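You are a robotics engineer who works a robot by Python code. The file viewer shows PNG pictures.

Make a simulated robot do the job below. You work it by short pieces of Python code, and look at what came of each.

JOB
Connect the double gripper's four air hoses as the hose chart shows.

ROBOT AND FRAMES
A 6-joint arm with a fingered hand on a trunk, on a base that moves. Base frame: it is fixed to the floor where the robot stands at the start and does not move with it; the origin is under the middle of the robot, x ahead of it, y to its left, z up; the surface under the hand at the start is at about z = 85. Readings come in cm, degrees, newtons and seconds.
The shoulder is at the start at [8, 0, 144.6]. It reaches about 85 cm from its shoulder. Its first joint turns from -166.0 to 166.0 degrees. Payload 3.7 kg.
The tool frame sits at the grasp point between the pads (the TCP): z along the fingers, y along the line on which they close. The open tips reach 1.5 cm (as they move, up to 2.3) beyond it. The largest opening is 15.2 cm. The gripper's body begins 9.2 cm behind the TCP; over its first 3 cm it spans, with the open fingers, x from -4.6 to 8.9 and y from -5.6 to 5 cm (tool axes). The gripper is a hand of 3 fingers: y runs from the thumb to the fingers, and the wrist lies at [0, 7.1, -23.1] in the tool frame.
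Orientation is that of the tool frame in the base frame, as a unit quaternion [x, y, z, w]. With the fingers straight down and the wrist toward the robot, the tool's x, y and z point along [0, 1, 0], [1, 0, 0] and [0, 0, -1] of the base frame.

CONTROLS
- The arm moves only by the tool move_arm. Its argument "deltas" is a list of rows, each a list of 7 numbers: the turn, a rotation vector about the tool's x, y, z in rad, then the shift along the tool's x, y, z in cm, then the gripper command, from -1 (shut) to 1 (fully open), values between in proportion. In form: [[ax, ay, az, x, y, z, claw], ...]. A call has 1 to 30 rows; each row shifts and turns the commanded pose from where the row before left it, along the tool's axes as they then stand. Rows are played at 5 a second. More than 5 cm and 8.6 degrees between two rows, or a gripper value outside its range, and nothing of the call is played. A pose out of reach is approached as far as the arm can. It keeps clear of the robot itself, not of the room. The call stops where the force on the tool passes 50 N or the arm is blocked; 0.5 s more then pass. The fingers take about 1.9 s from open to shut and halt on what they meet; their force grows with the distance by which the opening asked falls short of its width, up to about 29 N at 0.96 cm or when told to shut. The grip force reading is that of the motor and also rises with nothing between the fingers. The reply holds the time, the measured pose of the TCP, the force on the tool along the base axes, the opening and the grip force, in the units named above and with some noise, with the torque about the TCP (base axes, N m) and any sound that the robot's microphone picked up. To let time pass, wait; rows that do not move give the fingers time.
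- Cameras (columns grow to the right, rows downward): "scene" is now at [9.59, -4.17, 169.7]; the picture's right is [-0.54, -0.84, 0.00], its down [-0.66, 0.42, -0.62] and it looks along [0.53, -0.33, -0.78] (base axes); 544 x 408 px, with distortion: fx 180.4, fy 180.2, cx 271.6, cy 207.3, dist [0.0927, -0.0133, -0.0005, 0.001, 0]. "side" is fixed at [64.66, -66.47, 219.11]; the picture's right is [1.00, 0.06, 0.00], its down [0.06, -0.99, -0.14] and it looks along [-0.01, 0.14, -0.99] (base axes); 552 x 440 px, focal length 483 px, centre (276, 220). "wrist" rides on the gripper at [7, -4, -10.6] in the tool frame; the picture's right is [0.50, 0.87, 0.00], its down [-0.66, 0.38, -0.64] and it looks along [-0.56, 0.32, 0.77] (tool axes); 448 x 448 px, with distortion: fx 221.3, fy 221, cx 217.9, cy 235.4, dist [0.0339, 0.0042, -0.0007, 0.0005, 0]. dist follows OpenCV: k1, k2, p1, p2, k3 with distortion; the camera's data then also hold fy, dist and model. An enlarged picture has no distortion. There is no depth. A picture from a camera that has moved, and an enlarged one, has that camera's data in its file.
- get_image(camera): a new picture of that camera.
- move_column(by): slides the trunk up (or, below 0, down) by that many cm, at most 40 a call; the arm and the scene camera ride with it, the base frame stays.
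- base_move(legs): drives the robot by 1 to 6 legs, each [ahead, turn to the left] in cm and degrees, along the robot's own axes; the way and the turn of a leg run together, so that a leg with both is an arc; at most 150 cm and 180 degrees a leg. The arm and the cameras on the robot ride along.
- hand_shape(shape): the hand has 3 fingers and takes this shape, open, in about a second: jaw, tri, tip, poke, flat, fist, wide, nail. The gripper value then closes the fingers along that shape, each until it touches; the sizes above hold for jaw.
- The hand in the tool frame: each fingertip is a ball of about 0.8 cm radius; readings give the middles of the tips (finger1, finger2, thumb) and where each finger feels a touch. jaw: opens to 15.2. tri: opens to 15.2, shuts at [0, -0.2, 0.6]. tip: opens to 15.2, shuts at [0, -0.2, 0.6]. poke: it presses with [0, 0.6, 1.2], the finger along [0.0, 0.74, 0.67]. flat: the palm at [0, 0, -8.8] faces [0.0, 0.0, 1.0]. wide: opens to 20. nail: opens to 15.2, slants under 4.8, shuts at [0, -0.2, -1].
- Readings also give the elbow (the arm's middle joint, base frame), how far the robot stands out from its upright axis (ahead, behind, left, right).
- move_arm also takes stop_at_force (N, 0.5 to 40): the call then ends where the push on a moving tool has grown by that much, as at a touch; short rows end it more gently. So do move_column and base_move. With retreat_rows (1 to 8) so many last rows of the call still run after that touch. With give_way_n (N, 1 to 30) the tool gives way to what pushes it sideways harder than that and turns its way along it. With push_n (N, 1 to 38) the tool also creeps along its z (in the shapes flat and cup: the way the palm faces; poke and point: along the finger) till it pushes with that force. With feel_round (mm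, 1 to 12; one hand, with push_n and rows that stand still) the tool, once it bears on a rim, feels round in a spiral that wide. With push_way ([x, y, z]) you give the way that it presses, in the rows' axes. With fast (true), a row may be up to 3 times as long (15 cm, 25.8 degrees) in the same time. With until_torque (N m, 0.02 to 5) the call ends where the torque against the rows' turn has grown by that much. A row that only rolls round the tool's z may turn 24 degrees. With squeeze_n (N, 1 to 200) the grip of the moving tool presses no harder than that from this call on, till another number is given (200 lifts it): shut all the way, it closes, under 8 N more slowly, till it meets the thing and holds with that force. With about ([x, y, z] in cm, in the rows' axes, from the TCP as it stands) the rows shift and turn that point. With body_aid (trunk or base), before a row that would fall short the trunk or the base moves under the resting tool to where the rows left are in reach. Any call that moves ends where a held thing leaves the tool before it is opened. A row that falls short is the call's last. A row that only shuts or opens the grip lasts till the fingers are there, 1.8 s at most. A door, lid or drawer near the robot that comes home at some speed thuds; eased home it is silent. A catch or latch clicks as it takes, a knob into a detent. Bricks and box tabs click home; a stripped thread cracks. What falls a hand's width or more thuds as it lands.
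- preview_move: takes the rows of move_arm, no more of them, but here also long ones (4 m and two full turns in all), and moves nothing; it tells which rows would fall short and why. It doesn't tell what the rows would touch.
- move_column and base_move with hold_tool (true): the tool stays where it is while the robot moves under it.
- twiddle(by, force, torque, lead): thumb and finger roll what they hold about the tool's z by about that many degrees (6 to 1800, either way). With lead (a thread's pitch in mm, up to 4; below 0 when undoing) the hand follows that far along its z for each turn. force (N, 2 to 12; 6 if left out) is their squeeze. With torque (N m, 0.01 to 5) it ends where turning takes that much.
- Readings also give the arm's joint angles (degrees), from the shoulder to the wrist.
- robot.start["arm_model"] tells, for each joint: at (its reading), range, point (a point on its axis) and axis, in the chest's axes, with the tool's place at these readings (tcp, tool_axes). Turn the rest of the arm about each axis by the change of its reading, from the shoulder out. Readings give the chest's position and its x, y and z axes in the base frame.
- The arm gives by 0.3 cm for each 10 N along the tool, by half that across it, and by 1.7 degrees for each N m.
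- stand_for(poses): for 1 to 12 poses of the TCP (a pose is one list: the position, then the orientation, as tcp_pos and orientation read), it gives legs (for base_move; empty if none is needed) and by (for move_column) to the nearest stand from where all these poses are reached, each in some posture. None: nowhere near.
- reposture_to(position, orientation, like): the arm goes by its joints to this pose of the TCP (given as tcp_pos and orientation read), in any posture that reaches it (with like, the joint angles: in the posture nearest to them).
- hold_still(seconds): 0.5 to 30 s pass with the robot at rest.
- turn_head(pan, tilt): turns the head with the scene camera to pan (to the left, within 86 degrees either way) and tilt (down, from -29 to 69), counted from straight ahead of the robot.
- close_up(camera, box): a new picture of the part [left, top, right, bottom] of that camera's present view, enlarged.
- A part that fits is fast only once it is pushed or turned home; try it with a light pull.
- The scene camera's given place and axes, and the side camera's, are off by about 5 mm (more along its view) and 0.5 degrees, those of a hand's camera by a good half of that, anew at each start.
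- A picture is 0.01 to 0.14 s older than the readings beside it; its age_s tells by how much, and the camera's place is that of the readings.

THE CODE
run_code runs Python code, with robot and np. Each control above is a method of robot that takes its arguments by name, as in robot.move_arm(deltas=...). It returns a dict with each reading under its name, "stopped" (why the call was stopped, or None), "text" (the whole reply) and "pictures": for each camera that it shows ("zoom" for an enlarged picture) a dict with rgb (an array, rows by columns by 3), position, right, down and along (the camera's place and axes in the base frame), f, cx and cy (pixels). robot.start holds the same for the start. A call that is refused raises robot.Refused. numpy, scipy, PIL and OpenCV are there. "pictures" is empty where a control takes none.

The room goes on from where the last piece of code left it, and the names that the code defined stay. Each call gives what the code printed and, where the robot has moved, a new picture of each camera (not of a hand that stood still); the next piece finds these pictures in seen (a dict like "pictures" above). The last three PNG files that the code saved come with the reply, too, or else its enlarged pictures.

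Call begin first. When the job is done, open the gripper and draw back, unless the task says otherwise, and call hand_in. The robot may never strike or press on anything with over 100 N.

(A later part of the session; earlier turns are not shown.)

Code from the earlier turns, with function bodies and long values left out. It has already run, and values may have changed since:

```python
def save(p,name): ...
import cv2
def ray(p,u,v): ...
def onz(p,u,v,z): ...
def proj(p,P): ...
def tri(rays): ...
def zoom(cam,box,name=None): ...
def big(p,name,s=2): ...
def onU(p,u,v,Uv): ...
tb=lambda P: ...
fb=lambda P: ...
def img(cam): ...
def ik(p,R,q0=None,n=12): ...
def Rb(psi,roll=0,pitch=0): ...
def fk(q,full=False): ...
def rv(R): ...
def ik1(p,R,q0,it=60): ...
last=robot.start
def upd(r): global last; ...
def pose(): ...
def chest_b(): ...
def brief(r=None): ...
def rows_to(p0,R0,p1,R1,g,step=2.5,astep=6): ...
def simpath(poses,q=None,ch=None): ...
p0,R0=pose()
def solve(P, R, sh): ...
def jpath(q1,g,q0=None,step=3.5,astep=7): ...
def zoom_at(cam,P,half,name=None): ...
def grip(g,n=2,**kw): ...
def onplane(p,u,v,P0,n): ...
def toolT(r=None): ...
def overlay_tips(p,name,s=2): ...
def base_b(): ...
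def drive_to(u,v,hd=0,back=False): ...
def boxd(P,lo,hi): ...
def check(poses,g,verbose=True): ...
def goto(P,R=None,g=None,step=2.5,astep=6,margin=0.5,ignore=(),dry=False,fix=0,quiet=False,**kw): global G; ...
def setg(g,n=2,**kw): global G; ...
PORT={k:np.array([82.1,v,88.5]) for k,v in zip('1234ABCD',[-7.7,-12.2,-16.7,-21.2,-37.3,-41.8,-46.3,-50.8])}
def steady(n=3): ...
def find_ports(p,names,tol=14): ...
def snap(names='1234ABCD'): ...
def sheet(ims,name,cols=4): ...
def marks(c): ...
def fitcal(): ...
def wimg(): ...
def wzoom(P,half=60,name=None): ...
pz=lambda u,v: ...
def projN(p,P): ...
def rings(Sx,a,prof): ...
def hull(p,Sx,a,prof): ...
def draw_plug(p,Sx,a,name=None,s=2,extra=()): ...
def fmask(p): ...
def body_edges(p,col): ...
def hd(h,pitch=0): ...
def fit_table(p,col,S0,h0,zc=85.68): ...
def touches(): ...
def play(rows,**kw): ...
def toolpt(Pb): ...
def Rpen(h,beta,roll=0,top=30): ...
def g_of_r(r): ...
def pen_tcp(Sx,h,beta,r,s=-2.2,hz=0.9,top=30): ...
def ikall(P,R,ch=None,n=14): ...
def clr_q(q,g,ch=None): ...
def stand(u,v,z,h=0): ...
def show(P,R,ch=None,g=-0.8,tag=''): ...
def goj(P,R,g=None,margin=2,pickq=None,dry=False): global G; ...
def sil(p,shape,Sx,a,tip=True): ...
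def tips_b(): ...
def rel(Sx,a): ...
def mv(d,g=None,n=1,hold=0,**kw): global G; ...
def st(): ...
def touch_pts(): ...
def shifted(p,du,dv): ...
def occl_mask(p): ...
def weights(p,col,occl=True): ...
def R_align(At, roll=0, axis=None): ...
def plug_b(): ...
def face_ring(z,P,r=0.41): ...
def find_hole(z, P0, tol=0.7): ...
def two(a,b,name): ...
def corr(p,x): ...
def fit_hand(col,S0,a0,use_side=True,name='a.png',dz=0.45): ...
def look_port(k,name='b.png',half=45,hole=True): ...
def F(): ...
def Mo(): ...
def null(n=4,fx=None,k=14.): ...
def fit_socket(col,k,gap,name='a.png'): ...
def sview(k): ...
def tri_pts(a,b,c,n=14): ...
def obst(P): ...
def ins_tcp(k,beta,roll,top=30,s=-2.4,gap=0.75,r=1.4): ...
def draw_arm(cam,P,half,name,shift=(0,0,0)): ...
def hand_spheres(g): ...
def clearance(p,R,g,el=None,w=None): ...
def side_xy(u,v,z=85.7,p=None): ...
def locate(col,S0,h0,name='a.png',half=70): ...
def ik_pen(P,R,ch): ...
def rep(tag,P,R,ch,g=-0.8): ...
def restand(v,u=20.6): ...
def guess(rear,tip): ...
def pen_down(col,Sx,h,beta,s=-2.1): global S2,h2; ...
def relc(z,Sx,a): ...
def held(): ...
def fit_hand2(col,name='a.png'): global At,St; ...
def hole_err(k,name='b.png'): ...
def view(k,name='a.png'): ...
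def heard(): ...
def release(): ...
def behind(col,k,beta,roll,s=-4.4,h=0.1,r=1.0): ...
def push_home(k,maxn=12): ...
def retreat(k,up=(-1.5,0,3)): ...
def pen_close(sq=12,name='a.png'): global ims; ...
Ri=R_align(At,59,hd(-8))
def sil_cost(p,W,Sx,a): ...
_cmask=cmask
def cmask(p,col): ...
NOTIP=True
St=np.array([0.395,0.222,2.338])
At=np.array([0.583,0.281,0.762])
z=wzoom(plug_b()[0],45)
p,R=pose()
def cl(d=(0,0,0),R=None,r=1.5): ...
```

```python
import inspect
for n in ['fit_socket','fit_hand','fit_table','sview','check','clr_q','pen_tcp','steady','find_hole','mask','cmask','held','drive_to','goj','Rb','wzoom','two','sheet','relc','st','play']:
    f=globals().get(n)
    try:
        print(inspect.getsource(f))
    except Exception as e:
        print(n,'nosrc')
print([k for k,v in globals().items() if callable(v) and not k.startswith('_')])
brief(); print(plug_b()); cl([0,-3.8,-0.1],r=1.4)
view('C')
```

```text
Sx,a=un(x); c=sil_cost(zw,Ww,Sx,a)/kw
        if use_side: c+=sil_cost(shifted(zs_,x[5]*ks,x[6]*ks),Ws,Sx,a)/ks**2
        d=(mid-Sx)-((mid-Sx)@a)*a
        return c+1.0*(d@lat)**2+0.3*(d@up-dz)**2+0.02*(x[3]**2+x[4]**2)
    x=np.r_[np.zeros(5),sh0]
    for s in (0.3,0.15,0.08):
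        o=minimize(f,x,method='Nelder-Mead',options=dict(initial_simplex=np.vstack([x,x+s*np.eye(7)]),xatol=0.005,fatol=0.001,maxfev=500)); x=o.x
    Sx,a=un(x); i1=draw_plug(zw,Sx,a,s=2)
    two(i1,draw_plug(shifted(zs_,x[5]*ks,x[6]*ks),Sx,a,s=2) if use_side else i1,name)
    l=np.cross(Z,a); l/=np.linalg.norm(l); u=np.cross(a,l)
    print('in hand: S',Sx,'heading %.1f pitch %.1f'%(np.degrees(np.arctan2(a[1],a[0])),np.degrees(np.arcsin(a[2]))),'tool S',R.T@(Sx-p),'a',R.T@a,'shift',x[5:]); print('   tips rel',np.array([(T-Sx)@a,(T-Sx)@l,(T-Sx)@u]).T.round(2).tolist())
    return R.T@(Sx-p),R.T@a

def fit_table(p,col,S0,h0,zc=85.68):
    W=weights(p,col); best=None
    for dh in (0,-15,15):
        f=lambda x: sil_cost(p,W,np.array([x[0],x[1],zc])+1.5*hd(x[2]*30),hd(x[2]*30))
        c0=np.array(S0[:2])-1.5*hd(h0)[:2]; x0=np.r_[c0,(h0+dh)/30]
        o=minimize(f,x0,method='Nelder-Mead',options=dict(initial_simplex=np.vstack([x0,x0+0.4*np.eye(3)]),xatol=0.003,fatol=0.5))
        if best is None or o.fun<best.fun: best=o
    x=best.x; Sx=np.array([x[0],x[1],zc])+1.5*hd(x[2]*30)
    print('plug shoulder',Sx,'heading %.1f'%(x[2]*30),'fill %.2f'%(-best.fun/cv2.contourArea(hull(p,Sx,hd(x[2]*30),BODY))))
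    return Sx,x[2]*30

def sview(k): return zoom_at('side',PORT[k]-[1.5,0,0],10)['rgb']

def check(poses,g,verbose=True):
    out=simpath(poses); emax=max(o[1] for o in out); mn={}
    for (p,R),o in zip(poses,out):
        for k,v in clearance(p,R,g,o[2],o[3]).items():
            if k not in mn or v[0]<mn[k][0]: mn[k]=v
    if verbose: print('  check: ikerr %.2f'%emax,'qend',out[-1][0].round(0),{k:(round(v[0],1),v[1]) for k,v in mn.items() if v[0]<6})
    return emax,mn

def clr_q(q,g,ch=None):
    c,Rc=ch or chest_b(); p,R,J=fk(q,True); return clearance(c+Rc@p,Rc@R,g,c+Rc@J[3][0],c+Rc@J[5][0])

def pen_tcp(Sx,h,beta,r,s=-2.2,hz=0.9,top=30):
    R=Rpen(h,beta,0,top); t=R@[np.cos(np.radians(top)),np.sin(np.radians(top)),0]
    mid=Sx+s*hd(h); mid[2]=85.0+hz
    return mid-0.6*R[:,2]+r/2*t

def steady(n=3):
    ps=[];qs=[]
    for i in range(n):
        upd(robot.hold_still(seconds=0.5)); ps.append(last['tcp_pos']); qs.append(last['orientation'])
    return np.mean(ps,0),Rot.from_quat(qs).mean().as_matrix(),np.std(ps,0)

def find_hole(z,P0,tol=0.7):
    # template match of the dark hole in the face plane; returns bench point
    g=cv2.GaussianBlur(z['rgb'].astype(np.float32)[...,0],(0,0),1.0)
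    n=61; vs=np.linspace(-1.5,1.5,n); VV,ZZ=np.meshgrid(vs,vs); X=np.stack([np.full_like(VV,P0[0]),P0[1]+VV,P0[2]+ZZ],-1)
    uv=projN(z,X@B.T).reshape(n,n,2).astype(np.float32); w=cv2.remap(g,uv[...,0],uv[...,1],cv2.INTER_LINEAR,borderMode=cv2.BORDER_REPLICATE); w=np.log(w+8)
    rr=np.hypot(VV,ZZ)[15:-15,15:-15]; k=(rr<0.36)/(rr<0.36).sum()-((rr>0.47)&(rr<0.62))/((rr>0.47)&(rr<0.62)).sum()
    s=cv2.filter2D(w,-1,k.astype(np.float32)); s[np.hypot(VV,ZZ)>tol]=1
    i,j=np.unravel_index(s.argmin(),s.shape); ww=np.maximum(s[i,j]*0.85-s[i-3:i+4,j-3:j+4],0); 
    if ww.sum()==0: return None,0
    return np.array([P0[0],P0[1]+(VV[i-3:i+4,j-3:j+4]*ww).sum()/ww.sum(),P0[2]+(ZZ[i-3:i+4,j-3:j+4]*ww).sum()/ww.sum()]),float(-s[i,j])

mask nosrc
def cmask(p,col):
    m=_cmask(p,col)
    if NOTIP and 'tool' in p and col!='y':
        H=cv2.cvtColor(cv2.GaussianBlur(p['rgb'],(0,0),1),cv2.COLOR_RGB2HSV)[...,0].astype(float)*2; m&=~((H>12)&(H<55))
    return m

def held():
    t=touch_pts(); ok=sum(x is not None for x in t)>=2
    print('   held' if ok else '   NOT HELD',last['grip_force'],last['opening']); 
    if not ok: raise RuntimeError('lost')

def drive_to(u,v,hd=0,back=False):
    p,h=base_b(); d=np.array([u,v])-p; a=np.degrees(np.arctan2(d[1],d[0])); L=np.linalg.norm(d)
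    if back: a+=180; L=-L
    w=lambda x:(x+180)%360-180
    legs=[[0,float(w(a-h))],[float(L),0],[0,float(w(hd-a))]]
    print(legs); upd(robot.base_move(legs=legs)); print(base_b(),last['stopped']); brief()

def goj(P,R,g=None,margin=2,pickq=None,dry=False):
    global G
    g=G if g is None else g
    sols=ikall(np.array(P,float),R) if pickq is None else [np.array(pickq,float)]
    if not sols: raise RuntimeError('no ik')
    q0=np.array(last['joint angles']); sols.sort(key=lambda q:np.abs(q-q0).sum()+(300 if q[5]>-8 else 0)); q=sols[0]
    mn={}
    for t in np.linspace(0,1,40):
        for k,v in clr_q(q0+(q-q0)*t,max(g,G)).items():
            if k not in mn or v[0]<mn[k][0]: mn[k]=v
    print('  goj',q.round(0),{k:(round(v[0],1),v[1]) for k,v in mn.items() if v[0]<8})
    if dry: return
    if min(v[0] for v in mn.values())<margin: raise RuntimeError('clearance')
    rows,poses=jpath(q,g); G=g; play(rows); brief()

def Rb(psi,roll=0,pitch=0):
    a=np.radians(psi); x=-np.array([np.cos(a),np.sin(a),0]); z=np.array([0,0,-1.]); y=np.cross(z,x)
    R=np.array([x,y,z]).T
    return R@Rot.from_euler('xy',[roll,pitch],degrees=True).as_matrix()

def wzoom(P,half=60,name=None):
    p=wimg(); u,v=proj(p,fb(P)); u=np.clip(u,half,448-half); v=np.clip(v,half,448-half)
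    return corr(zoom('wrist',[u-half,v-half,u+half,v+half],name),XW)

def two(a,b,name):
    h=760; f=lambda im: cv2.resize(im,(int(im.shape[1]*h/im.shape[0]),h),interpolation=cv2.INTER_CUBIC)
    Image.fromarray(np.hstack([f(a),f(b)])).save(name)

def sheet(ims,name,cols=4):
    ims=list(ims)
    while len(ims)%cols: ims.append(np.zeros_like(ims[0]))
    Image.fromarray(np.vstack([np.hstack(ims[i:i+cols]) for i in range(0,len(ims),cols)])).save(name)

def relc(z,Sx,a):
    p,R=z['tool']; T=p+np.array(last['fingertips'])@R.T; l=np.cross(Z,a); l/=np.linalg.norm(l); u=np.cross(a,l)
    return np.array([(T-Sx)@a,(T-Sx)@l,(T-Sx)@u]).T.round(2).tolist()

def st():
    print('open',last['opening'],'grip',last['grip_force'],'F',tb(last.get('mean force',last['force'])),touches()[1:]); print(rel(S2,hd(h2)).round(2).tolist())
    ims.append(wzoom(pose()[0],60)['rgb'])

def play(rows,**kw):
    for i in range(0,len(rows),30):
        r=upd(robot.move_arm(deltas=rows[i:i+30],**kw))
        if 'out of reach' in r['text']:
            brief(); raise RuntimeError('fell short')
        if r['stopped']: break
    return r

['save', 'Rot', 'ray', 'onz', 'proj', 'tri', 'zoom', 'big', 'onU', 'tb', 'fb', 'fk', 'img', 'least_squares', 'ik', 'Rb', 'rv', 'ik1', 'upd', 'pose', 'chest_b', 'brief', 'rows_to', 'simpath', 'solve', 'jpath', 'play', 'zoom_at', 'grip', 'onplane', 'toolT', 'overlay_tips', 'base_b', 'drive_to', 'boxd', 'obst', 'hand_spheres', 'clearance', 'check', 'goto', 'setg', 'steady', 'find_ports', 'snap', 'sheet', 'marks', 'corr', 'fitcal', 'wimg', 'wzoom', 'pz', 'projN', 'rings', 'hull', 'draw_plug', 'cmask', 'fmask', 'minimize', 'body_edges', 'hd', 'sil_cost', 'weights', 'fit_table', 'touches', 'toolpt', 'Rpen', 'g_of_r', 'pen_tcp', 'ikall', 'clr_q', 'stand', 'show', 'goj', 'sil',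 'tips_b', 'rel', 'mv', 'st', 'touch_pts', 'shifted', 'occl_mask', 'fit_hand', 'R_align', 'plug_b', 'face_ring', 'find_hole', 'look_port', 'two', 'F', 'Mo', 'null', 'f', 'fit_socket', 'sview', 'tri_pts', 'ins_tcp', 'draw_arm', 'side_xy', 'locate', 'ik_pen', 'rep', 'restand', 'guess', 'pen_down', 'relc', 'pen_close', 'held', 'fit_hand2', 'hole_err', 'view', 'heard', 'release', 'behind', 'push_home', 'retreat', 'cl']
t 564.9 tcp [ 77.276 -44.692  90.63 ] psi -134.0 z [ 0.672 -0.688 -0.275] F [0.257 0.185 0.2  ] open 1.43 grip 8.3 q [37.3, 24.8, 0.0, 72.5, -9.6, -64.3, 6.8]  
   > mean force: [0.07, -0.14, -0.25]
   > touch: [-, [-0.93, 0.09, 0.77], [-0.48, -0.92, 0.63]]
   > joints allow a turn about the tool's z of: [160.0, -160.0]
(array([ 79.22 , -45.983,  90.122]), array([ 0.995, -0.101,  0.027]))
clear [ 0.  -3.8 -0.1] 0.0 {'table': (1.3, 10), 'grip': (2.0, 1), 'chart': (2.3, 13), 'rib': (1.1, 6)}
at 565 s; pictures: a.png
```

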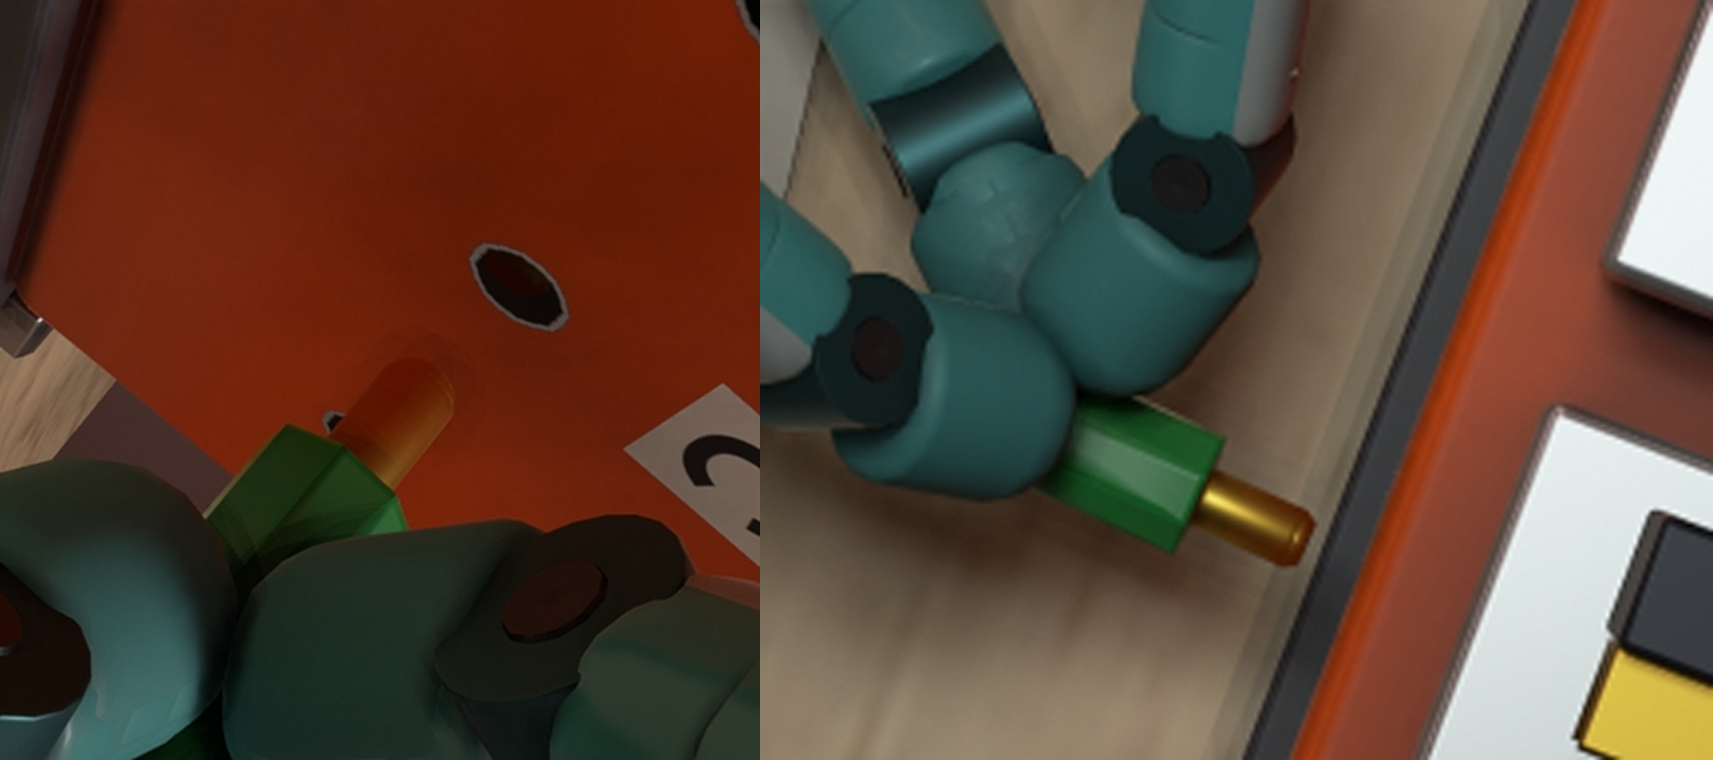

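```python
mv([-0.1,-2.0,0],n=6,hold=2,stop_at_force=3); print(F(),last['stopped']); held()
mv([0,-1.6,-0.1],n=6,hold=2,stop_at_force=3); print(F(),last['stopped']); held()
steady(1); fit_hand2('g'); hole_err('D'); zoom_at('side',[73,-45,90],45,'c.png')
```

```text
[ 0.172 -0.25  -0.28 ] None
   held 8.4 1.35
[-0.137  0.439 -0.07 ] None
   held 7.9 1.36
in hand: S [ 79.161 -49.764  90.227] heading -6.1 pitch 1.5 tool S [0.465 0.234 2.331] a [0.608 0.304 0.734] shift [0.271 1.065]
   tips rel [[-1.6, 1.32, 0.64], [-2.13, 0.01, 1.04], [-2.09, 0.95, -0.78]]
hole [ 81.35  -49.825  90.217] score 1.43 hole-tip [ 0.787  0.089 -0.048] axis [ 0.994 -0.106  0.027]
at 570 s; pictures: scene, wrist, side, a.png, b.png, c.png
```

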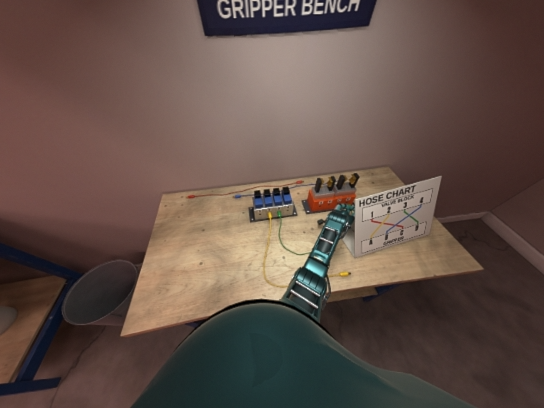

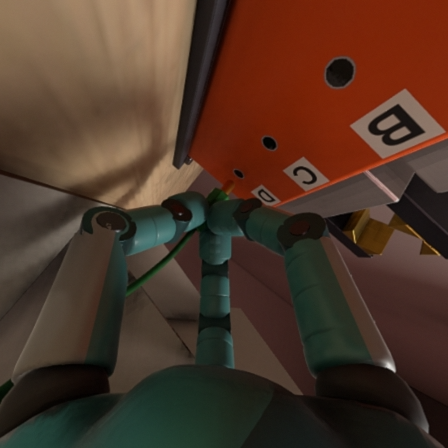

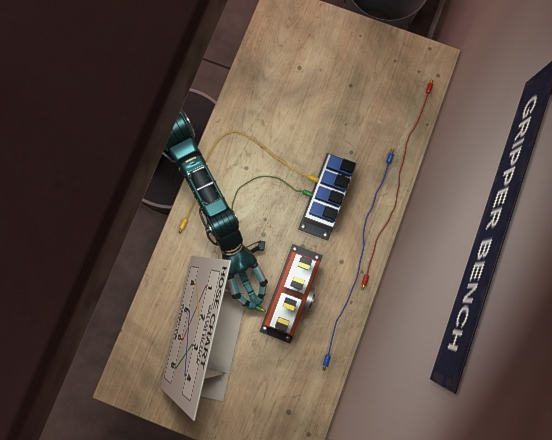

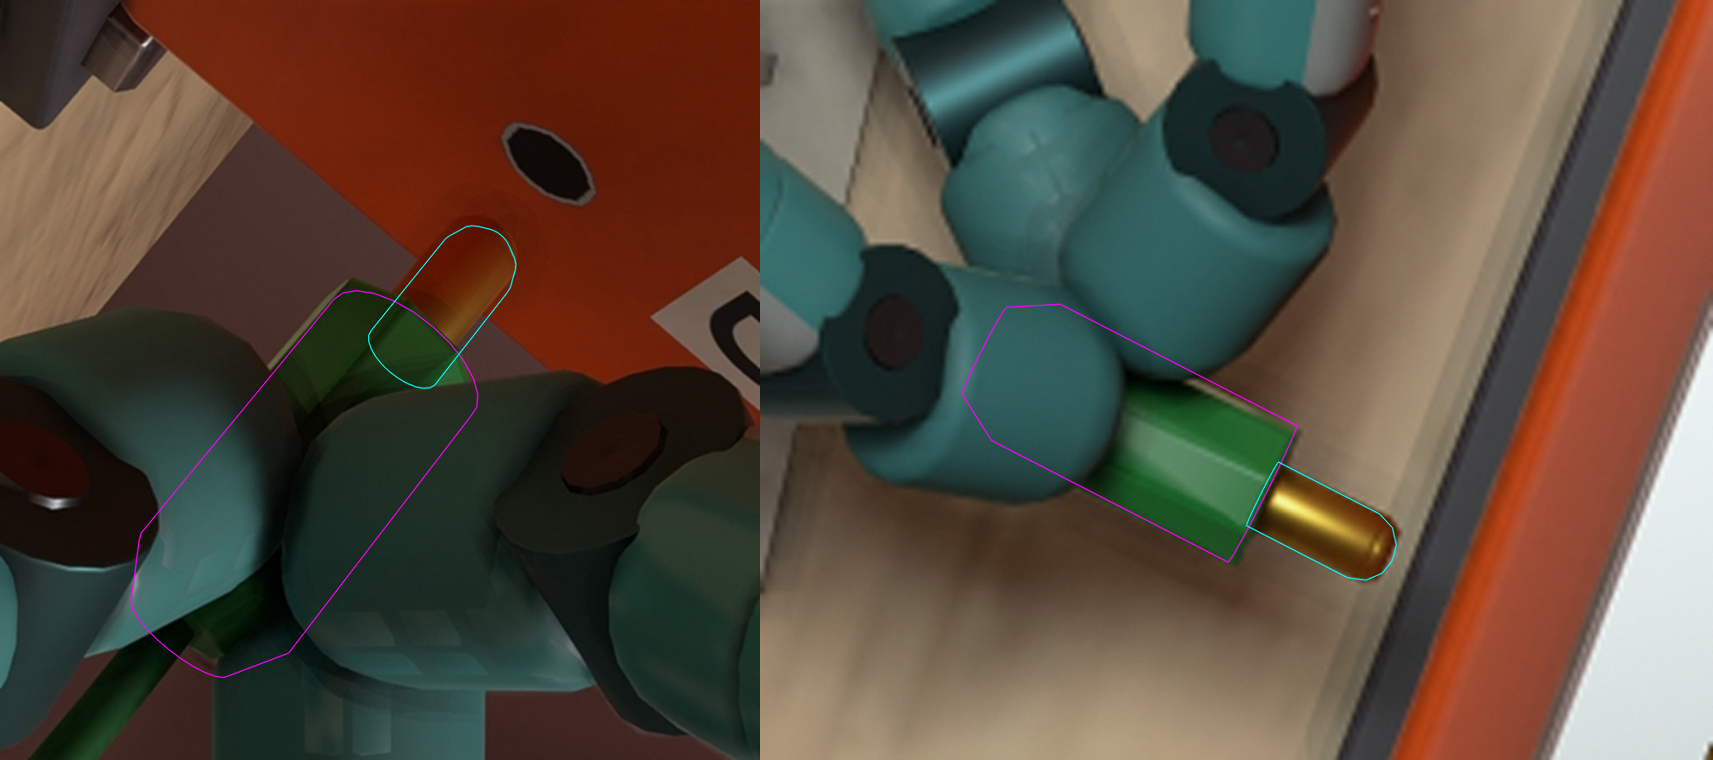

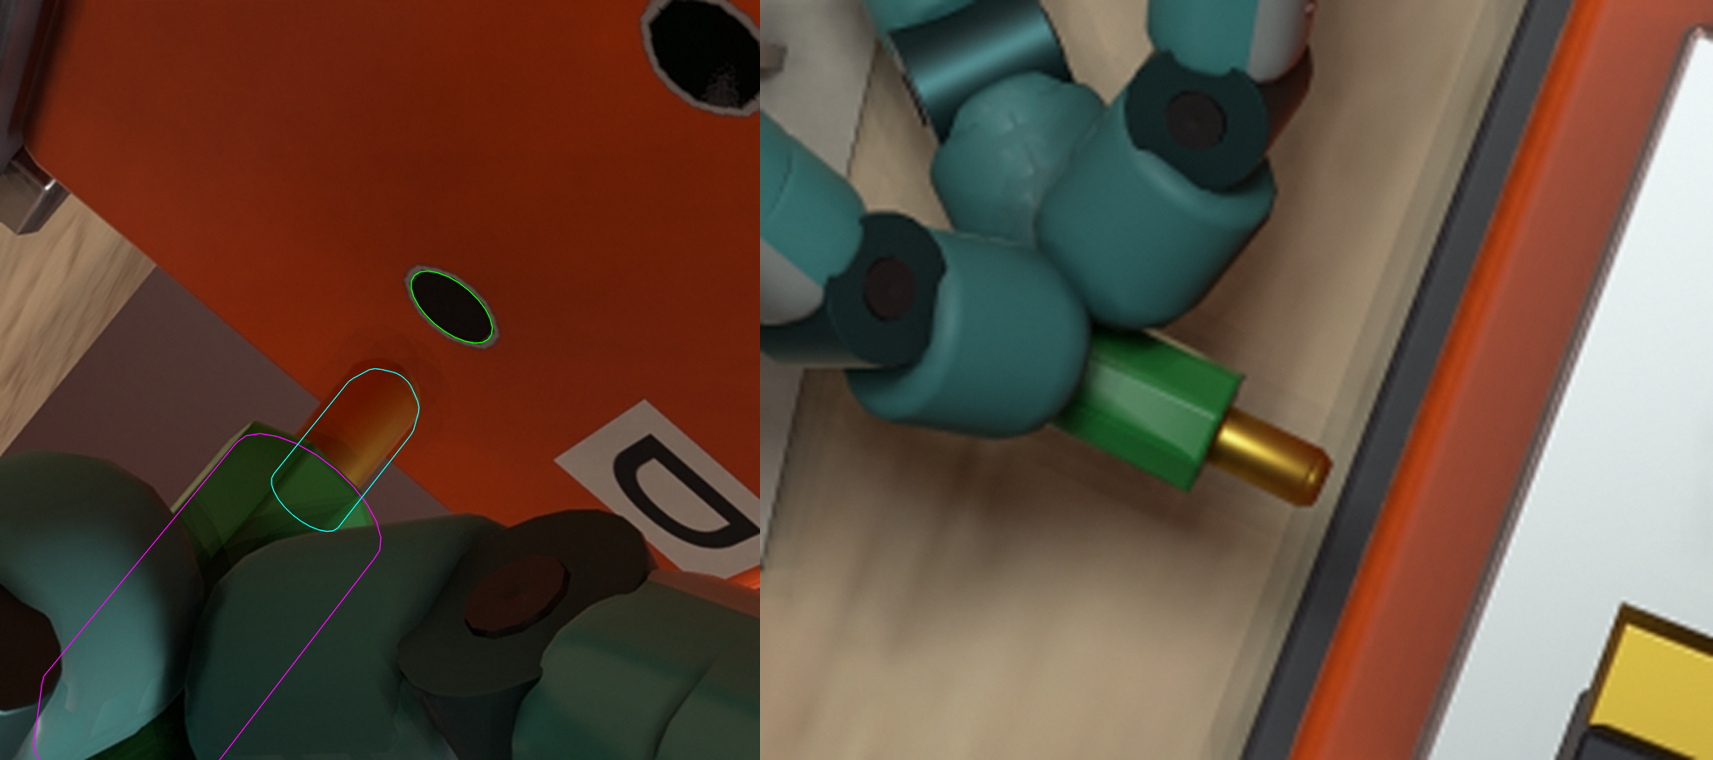

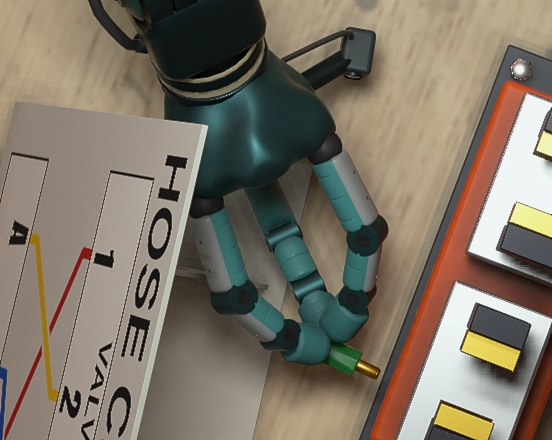

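```python
mv([0.4,0.17,0.03],n=4,hold=2,stop_at_force=3); print(F(),last['stopped']); held()
steady(1); hole_err('D'); print(pose()[0])
```

```text
[-0.095  0.17  -0.24 ] None
   held 8.2 1.36
hole [ 81.35  -49.865  90.124] score 1.42 hole-tip [ 0.434 -0.256 -0.048] axis [ 0.994 -0.108  0.026]
[ 77.727 -48.259  90.73 ]
at 572 s; pictures: scene, wrist, side, b.png
```

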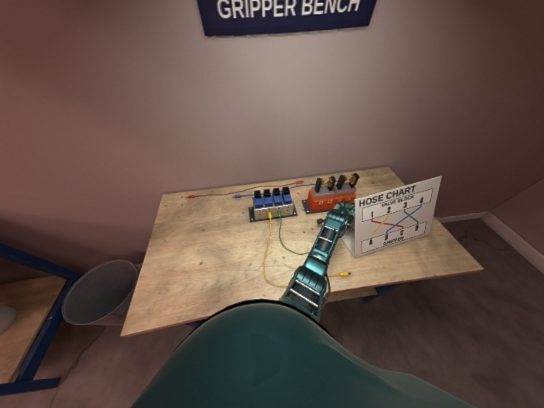

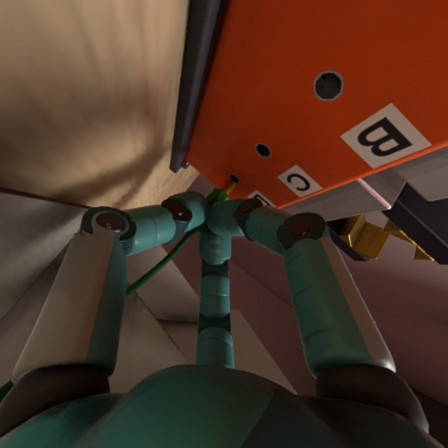

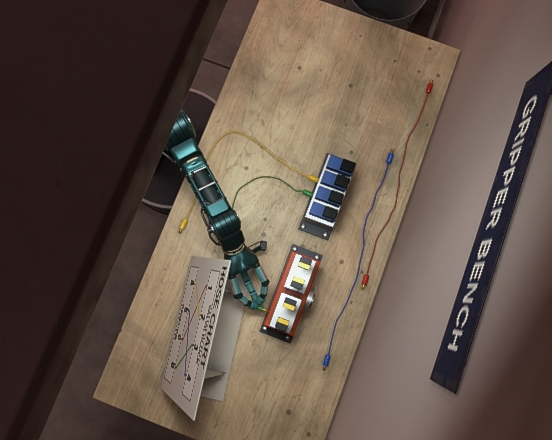

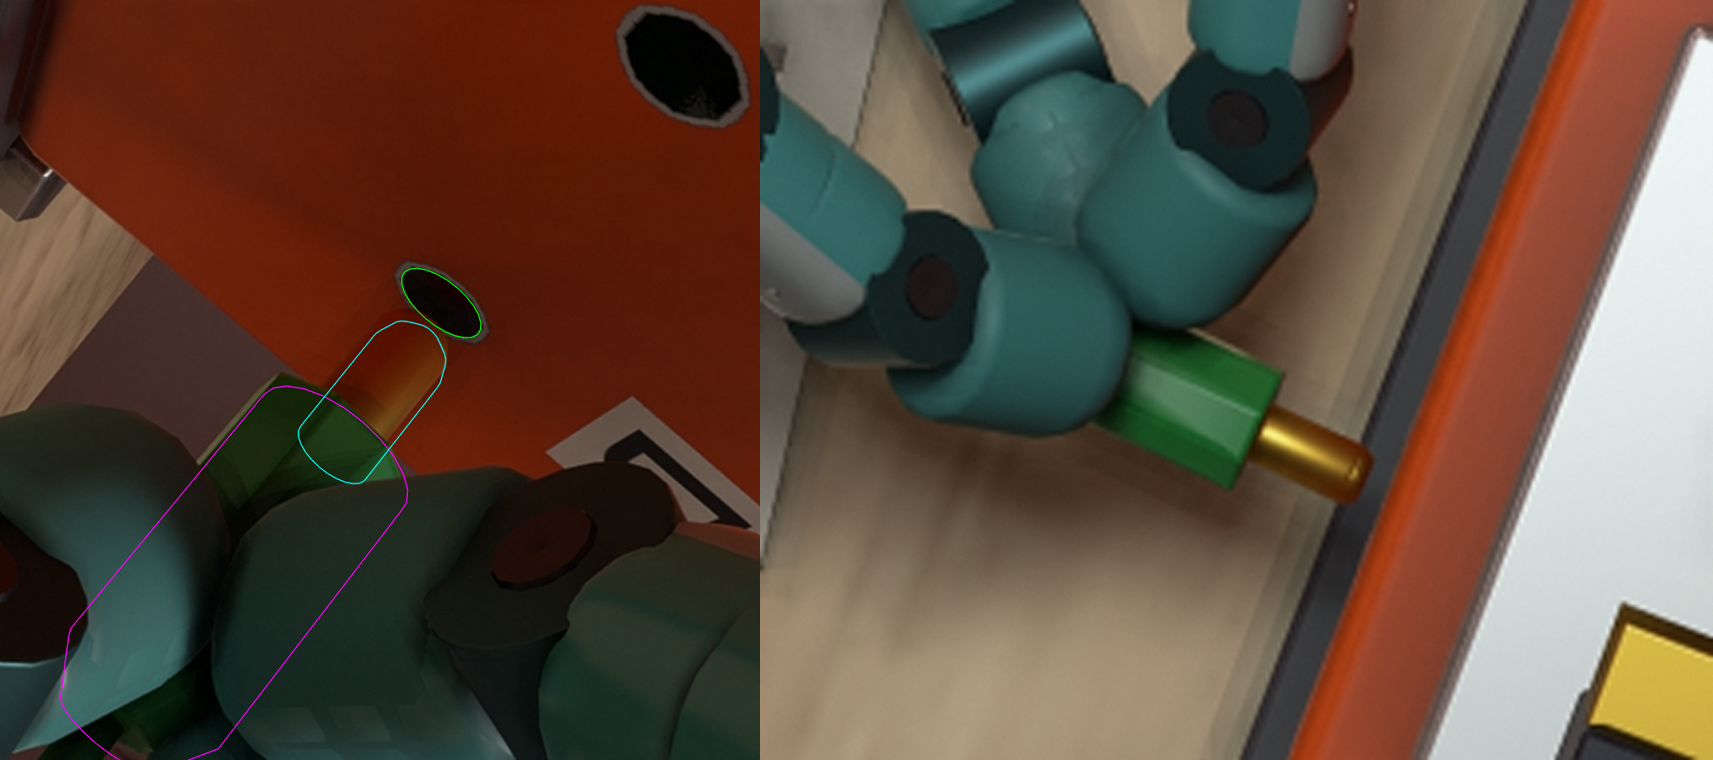

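```python
p0=pose()[0]; mv([1.1,0,0.02],n=10,hold=2,stop_at_force=6); print(F(),last['stopped'],pose()[0]-p0); held()
steady(1); print(F()); view('D')
```

```text
[ 0.131  0.25  -0.1  ] stopped in row 7: the held thing left the tool; the commanded pose is now the measured one [ 0.524  0.1   -0.04 ]
   NOT HELD 0.0 0.23
Traceback (most recent call last):
  File "code98", line 1, in <module>
    p0=pose()[0]; mv([1.1,0,0.02],n=10,hold=2,stop_at_force=6); print(F(),last['stopped'],pose()[0]-p0); held()
                                                                                                         ~~~~^^
  File "code78", line 5, in held
    if not ok: raise RuntimeError('lost')
               ^^^^^^^^^^^^^^^^^^^^^^^^^^
RuntimeError: lost
at 574 s; pictures: scene, wrist, side
```

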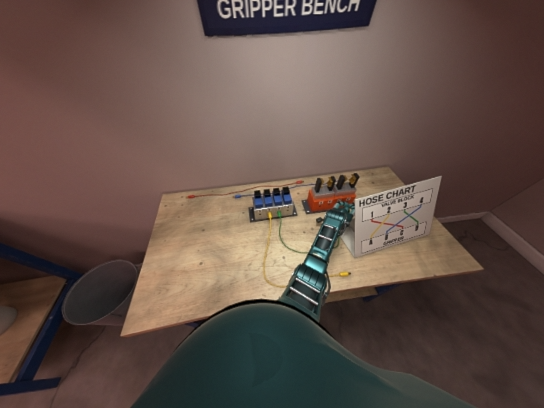

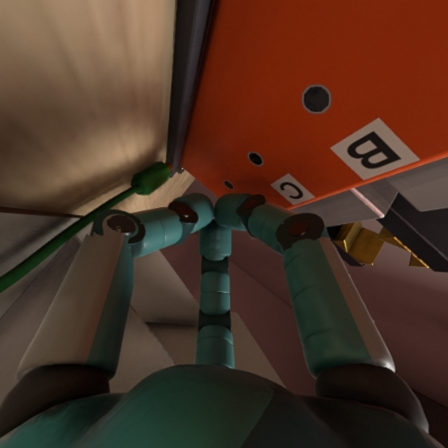

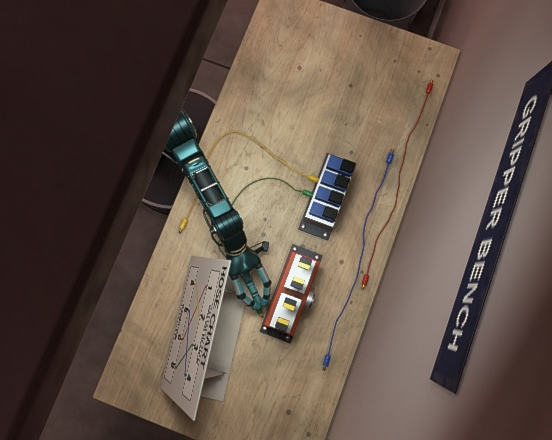

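```python
brief(); 
p,R=pose()
goto(p+[-1.5,8,1.5],ignore=('table',),margin=0.3,stop_at_force=6)
goto(p+[-3,16,8],ignore=('table',),margin=0.3)
zoom_at('side',[70,-33,86],90,'c.png'); zoom_at('side',[77,-49,86],25,'b.png')
```

```text
t 573.6 tcp [ 78.251 -48.159  90.69 ] psi -133.8 z [ 0.674 -0.685 -0.277] F [ 0.131  0.25  -0.1  ] open 0.23 grip 0.0 q [40.0, 30.7, 0.0, 62.5, -8.3, -59.8, 4.5] STOP stopped in row 7: the held thing left the tool; the commanded pose is now the measured one
   > joints allow a turn about the tool's z of: [160.0, -160.0]
   > stopped in row 7: the held thing left the tool; the commanded pose is now the measured one
  check: ikerr 0.00 qend [ 33.  19.   0.  85. -12. -72.  10.] {'table': (2.2, 10), 'grip': (1.7, 1), 'chart': (4.1, 12), 'rib': (2.8, 6)}
t 577.3 tcp [ 76.423 -40.203  92.14 ] psi -134.0 z [ 0.672 -0.687 -0.277] F [-0.059  0.191  0.1  ] open 0.02 grip 18.6 q [32.9, 19.0, 0.0, 85.3, -11.6, -72.0, 10.0]  
   > joints allow a turn about the tool's z of: [160.0, -170.0]
  check: ikerr 0.00 qend [ 23.  14.   0. 108. -16. -91.  15.] {'table': (4.5, 10), 'grip': (3.5, 1)}
t 578.8 tcp [ 75.515 -31.907  99.02 ] psi -133.8 z [ 0.674 -0.685 -0.276] F [-0.794 -0.142  0.7  ] open 0.02 grip 17.6 q [22.7, 14.5, 0.0, 107.3, -16.4, -91.1, 14.9]  
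   > joints allow a turn about the tool's z of: [130.0, -190.0]
at 579 s; pictures: scene, wrist, side, c.png, b.png
```

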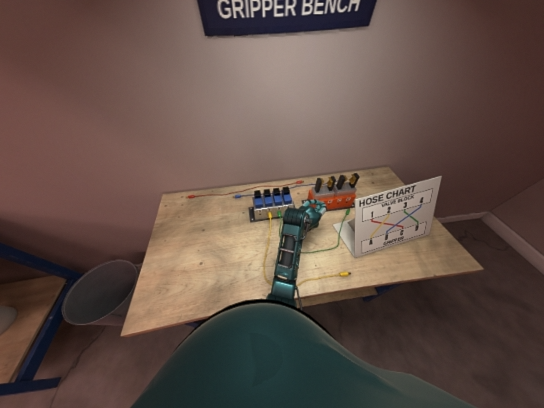

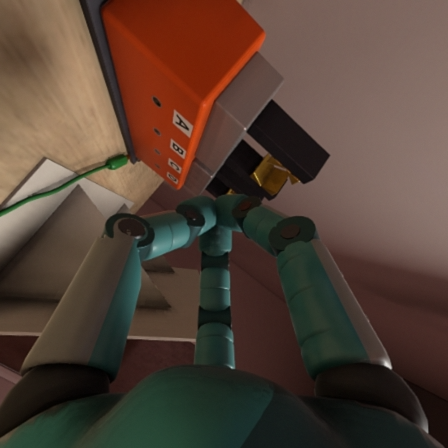

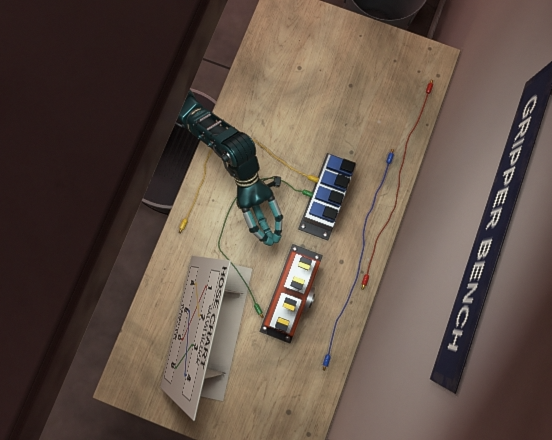

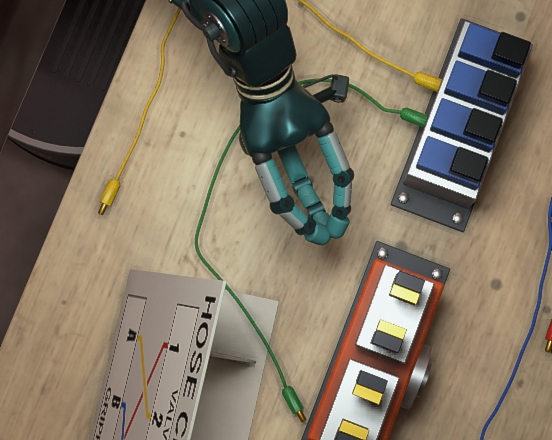

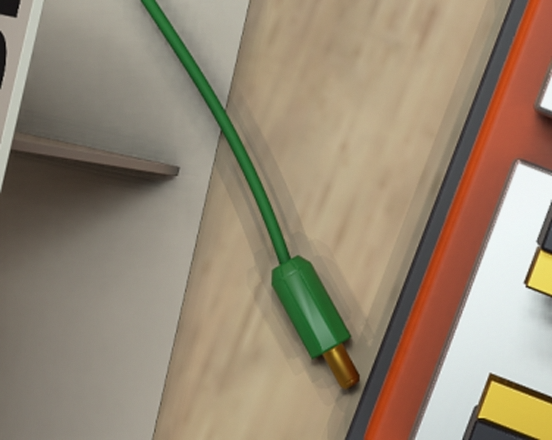

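```python
for px in [(219,240),(222,228),(228,212),(234,198)]:
    print(px, side_xy(*px))
for P in ([62,-30,100],[62,-30,86],[60,-15,88]):
    print(P,[q.round(0) for q in ikall(np.array(P,float),Rb(-90))])
```

```text
(219, 240) [ 62.017 -37.318  85.7  ]
(222, 228) [ 61.566 -33.906  85.7  ]
(228, 212) [ 61.483 -29.121  85.7  ]
(234, 198) [ 61.606 -24.824  85.7  ]
[62, -30, 100] []
[62, -30, 86] []
[60, -15, 88] []
at 579 s; pictures: none, as the robot has not moved
```

```python
c,Rc=chest_b(); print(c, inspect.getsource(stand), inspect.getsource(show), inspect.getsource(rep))
for dz in (-15,0,10,20):
  for du in (0,-8):
    for tilt in (0,-8):
        ch=(c+[du,0,dz],Rc)
        R=Rb(-90,tilt)
        print(dz,du,tilt,R[:,2].round(2),[[q.round(0).tolist() for q in ikall(np.array(P,float),R,ch)][:1] for P in ([61.5,-29,85.5],[59,-12,89])])
```

```text
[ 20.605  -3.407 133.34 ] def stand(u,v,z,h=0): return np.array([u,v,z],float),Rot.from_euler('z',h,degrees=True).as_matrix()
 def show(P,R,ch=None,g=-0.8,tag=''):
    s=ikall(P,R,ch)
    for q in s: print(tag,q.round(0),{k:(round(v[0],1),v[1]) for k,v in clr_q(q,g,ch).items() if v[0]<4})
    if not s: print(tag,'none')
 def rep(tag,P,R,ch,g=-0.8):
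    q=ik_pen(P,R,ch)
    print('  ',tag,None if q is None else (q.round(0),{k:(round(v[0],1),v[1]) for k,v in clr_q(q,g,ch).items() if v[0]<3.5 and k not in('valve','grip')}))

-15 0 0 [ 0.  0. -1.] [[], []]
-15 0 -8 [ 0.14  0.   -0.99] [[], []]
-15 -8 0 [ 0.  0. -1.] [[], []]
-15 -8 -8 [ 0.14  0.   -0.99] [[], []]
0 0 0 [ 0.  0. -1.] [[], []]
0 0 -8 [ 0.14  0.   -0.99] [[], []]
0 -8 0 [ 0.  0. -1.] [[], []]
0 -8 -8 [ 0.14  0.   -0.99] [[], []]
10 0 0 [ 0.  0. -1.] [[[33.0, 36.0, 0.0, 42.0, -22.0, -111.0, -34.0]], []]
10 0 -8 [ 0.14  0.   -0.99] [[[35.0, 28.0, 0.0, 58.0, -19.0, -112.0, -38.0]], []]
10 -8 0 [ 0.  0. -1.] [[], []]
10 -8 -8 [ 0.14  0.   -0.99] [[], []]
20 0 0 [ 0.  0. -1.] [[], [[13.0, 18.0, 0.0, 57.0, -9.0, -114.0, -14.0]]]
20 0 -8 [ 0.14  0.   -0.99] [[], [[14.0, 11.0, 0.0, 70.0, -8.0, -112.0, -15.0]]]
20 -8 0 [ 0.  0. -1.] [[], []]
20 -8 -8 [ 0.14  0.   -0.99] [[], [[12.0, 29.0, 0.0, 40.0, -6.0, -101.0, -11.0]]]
at 579 s; pictures: none, as the robot has not moved
```

```python
for psi in (90,75,105):
    R=Rb(psi,0)
    for P in ([61.5,-29,98],[61.5,-29,85.5],[59,-20,88],[59,-12,89]):
        show(np.array(P,float),R,tag=str((psi,P)))
for b in (60,70):
  for P in ([61.5,-29,85.5],[59,-12,89]):
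    show(np.array(P,float),Rpen(-90,b,0,0),tag=str((b,P)))
```

```text
(90, [61.5, -29, 98]) [  45.   23.    0.  116.   28. -107.  152.] {'chart': (3.3, 15)}
(90, [61.5, -29, 85.5]) [ 45.  13.   0. 101.  27. -84. 140.] {'table': (-0.8, 0)}
(90, [59, -20, 88]) [ 36.   2.   0. 121.  22. -90. 151.] {'table': (1.6, 8)}
(90, [59, -12, 89]) [ 21.  -3.   0. 130.  13. -89. 164.] {'table': (2.6, 8)}
(75, [61.5, -29, 98]) [  43.   22.    0.  119.   18. -103.  163.] {'chart': (3.9, 15)}
(75, [61.5, -29, 85.5]) [ 43.  11.   0. 104.  18. -79. 155.] {'table': (-0.8, 0), 'chart': (2.8, 15)}
(75, [59, -20, 88]) [ 32.   1.   0. 123.  11. -85. 166.] {'table': (1.6, 8)}
(75, [59, -12, 89]) none
(105, [61.5, -29, 98]) [  47.   25.    0.  113.   37. -111.  141.] {}
(105, [61.5, -29, 85.5]) [ 47.  15.   0.  98.  34. -91. 126.] {'table': (-0.8, 0)}
(105, [59, -20, 88]) [ 38.   4.   0. 119.  31. -96. 138.] {'table': (1.6, 8)}
(105, [59, -12, 89]) [ 24.  -1.   0. 128.  24. -93. 150.] {'table': (2.6, 8)}
(60, [61.5, -29, 85.5]) [ 29.   0.   0. 111.  -2. -63. 140.] {'table': (-0.9, 5)}
(60, [59, -12, 89]) [ -7.  -7.   0. 127. -28. -79. 171.] {'table': (2.0, 4)}
(70, [61.5, -29, 85.5]) [ 35.   4.   0. 110.   9. -71. 139.] {'table': (-0.8, 4)}
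(70, [59, -12, 89]) [  2.  -6.   0. 130. -14. -82. 167.] {'table': (2.2, 4)}
at 579 s; pictures: none, as the robot has not moved
```

```python
p,R=pose()
goto(p+[-2,7,2],g=g_of_r(2.5),quiet=True,squeeze_n=200)
goj([62,-25,96],Rb(100),dry=True)
goj([62,-25,96],Rb(100))
```

```text
goj [  41.   19.    0.  118.   31. -107.  147.] {'valve': (7.7, 0), 'chart': (7.6, 15)}
  goj [  41.   19.    0.  118.   31. -107.  147.] {'valve': (7.7, 0), 'chart': (7.6, 15)}
t 584.9 tcp [ 62.135 -24.899  96.16 ] psi 99.8 z [ 0.004  0.002 -1.   ] F [-0.488  0.895  1.   ] open 3.42 grip 0.2 q [41.0, 19.1, 0.0, 117.9, 31.3, -106.3, 146.8]  
   > joints allow a turn about the tool's z of: [30.0, -20.0]
at 585 s; pictures: scene, wrist, side
```

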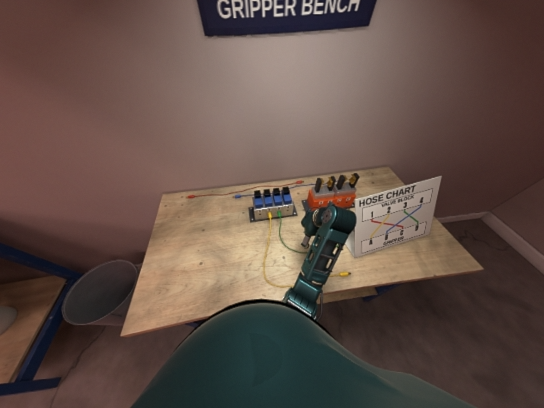

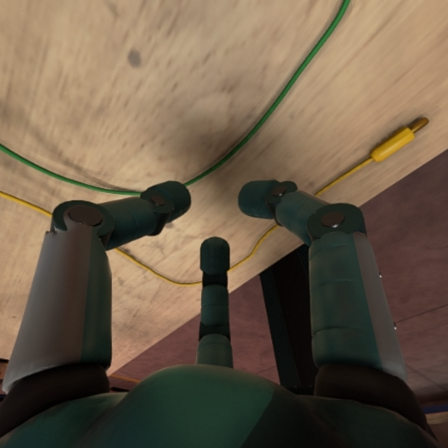

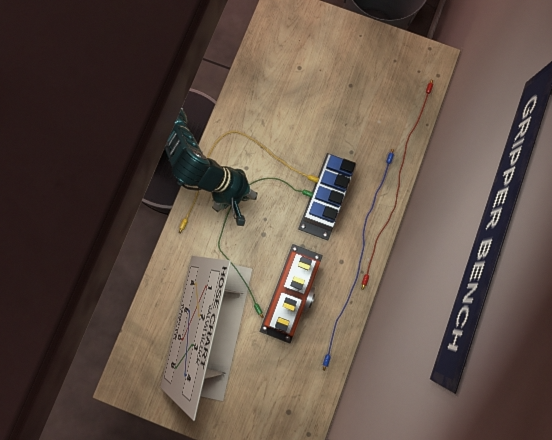

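```python
NOTIP=False
def hose_pts(col,p=None,z=85.22):
    p=p or wimg(); m=cmask(p,col); vs,us=np.nonzero(m)
    return np.array([tb(onz(p,u,v,z)) for u,v in zip(us,vs)])
w=wimg()
for px in [(345,8),(300,72),(262,120),(230,155),(200,176),(120,192),(60,178)]:
    print(px,tb(onz(w,*px,85.22)).round(2))
H=hose_pts('g',w)
for v in (-34,-31,-29,-27,-25):
    s=H[(abs(H[:,1]-v)<0.5)&(H[:,0]>57)&(H[:,0]<66)]; print(v,len(s),np.median(s[:,0]) if len(s) else None)
```

```text
(345, 8) [ 61.69 -38.01  85.22]
(300, 72) [ 61.16 -34.11  85.22]
(262, 120) [ 60.9  -29.93  85.22]
(230, 155) [ 60.97 -25.79  85.22]
(200, 176) [ 61.88 -22.1   85.22]
(120, 192) [ 67.42 -14.83  85.22]
(60, 178) [ 72.78 -12.34  85.22]
-34 47 61.29854008662776
-31 34 60.967169905842454
-29 37 60.853445613809434
-27 33 60.917174516955875
-25 29 61.135926805095444
at 585 s; pictures: none, as the robot has not moved
```

```python
goto([60.9,-29,89],Rb(92),g=g_of_r(2.2),quiet=True,ignore=('table',))
steady(1); w=wimg(); H=hose_pts('g',w); s=H[(abs(H[:,1]+29)<1.5)&(H[:,0]>57)&(H[:,0]<66)]; u=np.median(s[:,0]); print(u,w['tool'][0])
d=u-w['tool'][0][0]
mv([d+0.2,0,-1.9],n=3,hold=1)
mv([0,0,-1.6],n=12,stop_at_force=3); print(last['stopped'],pose()[0],F())
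steady(1); print(F()); wzoom(pose()[0],70,'a.png');
```

```text
60.880602806586694 [ 60.825 -29.19   88.943]
stopped in row 5: the force on the tool changed by as much as was asked; the commanded pose now lies on the row's line, as far along as the tool got [ 61.164 -29.045  86.61 ] [-0.161 -0.155  0.1  ]
[0.014 0.224 0.54 ]
at 590 s; pictures: scene, wrist, side, a.png
```

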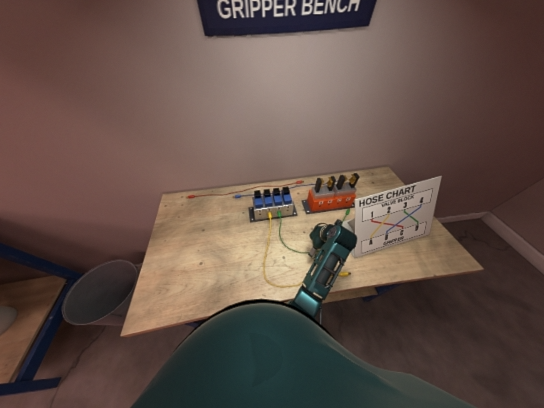

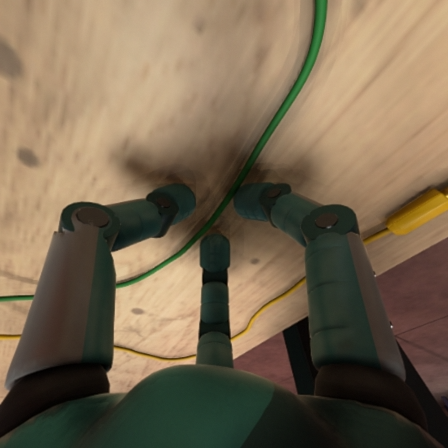

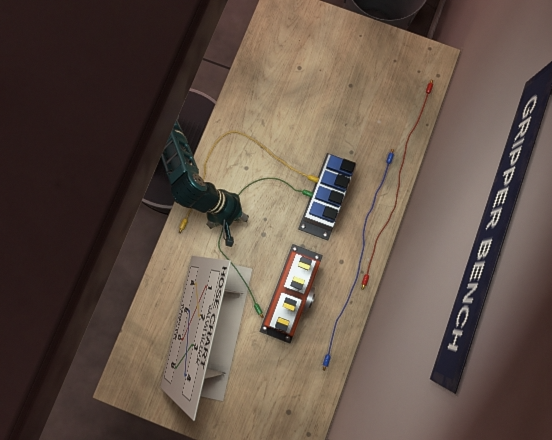

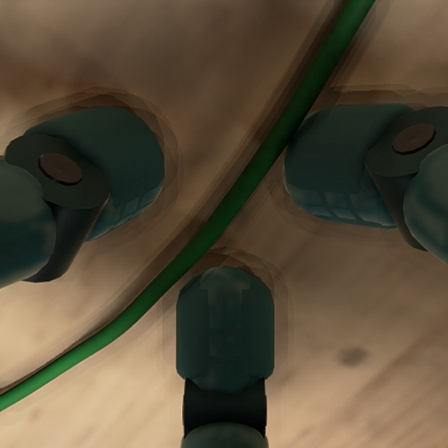

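```python
G=-1
upd(robot.move_arm(deltas=[[0,0,0,0,0,0,-1]]*7,squeeze_n=6,push_n=2)); brief(); print(last['fingertips'])
mv([0,0,1.5],n=3,hold=2); brief(); wzoom(pose()[0],90,'a.png');
```

```text
t 592.4 tcp [ 61.148 -29.092  86.82 ] psi 92.6 z [-0.006 -0.001 -1.   ] F [-0.227 -0.28   2.7  ] open 0.0 grip 6.1 q [45.7, 13.8, 0.0, 103.2, 28.2, -88.1, 138.5]  
   > mean force: [-0.46, -0.07, 3.12]
   > touch: [[0.68, 0.28, 1.78], -, -]
   > joints allow a turn about the tool's z of: [30.0, -50.0]
[[0.67, 0.45, 0.76], [-0.68, 0.47, 0.73], [0.02, -1.07, 0.81]]
t 593.5 tcp [ 61.194 -28.973  88.22 ] psi 92.6 z [-0.006 -0.001 -1.   ] F [-0.429  0.704  0.6  ] open 0.0 grip 5.6 q [45.7, 14.7, 0.0, 105.4, 28.2, -90.8, 140.0]  
   > mean force: [-0.27, 0.07, 0.17]
   > joints allow a turn about the tool's z of: [30.0, -50.0]
at 594 s; pictures: scene, wrist, side, a.png
```

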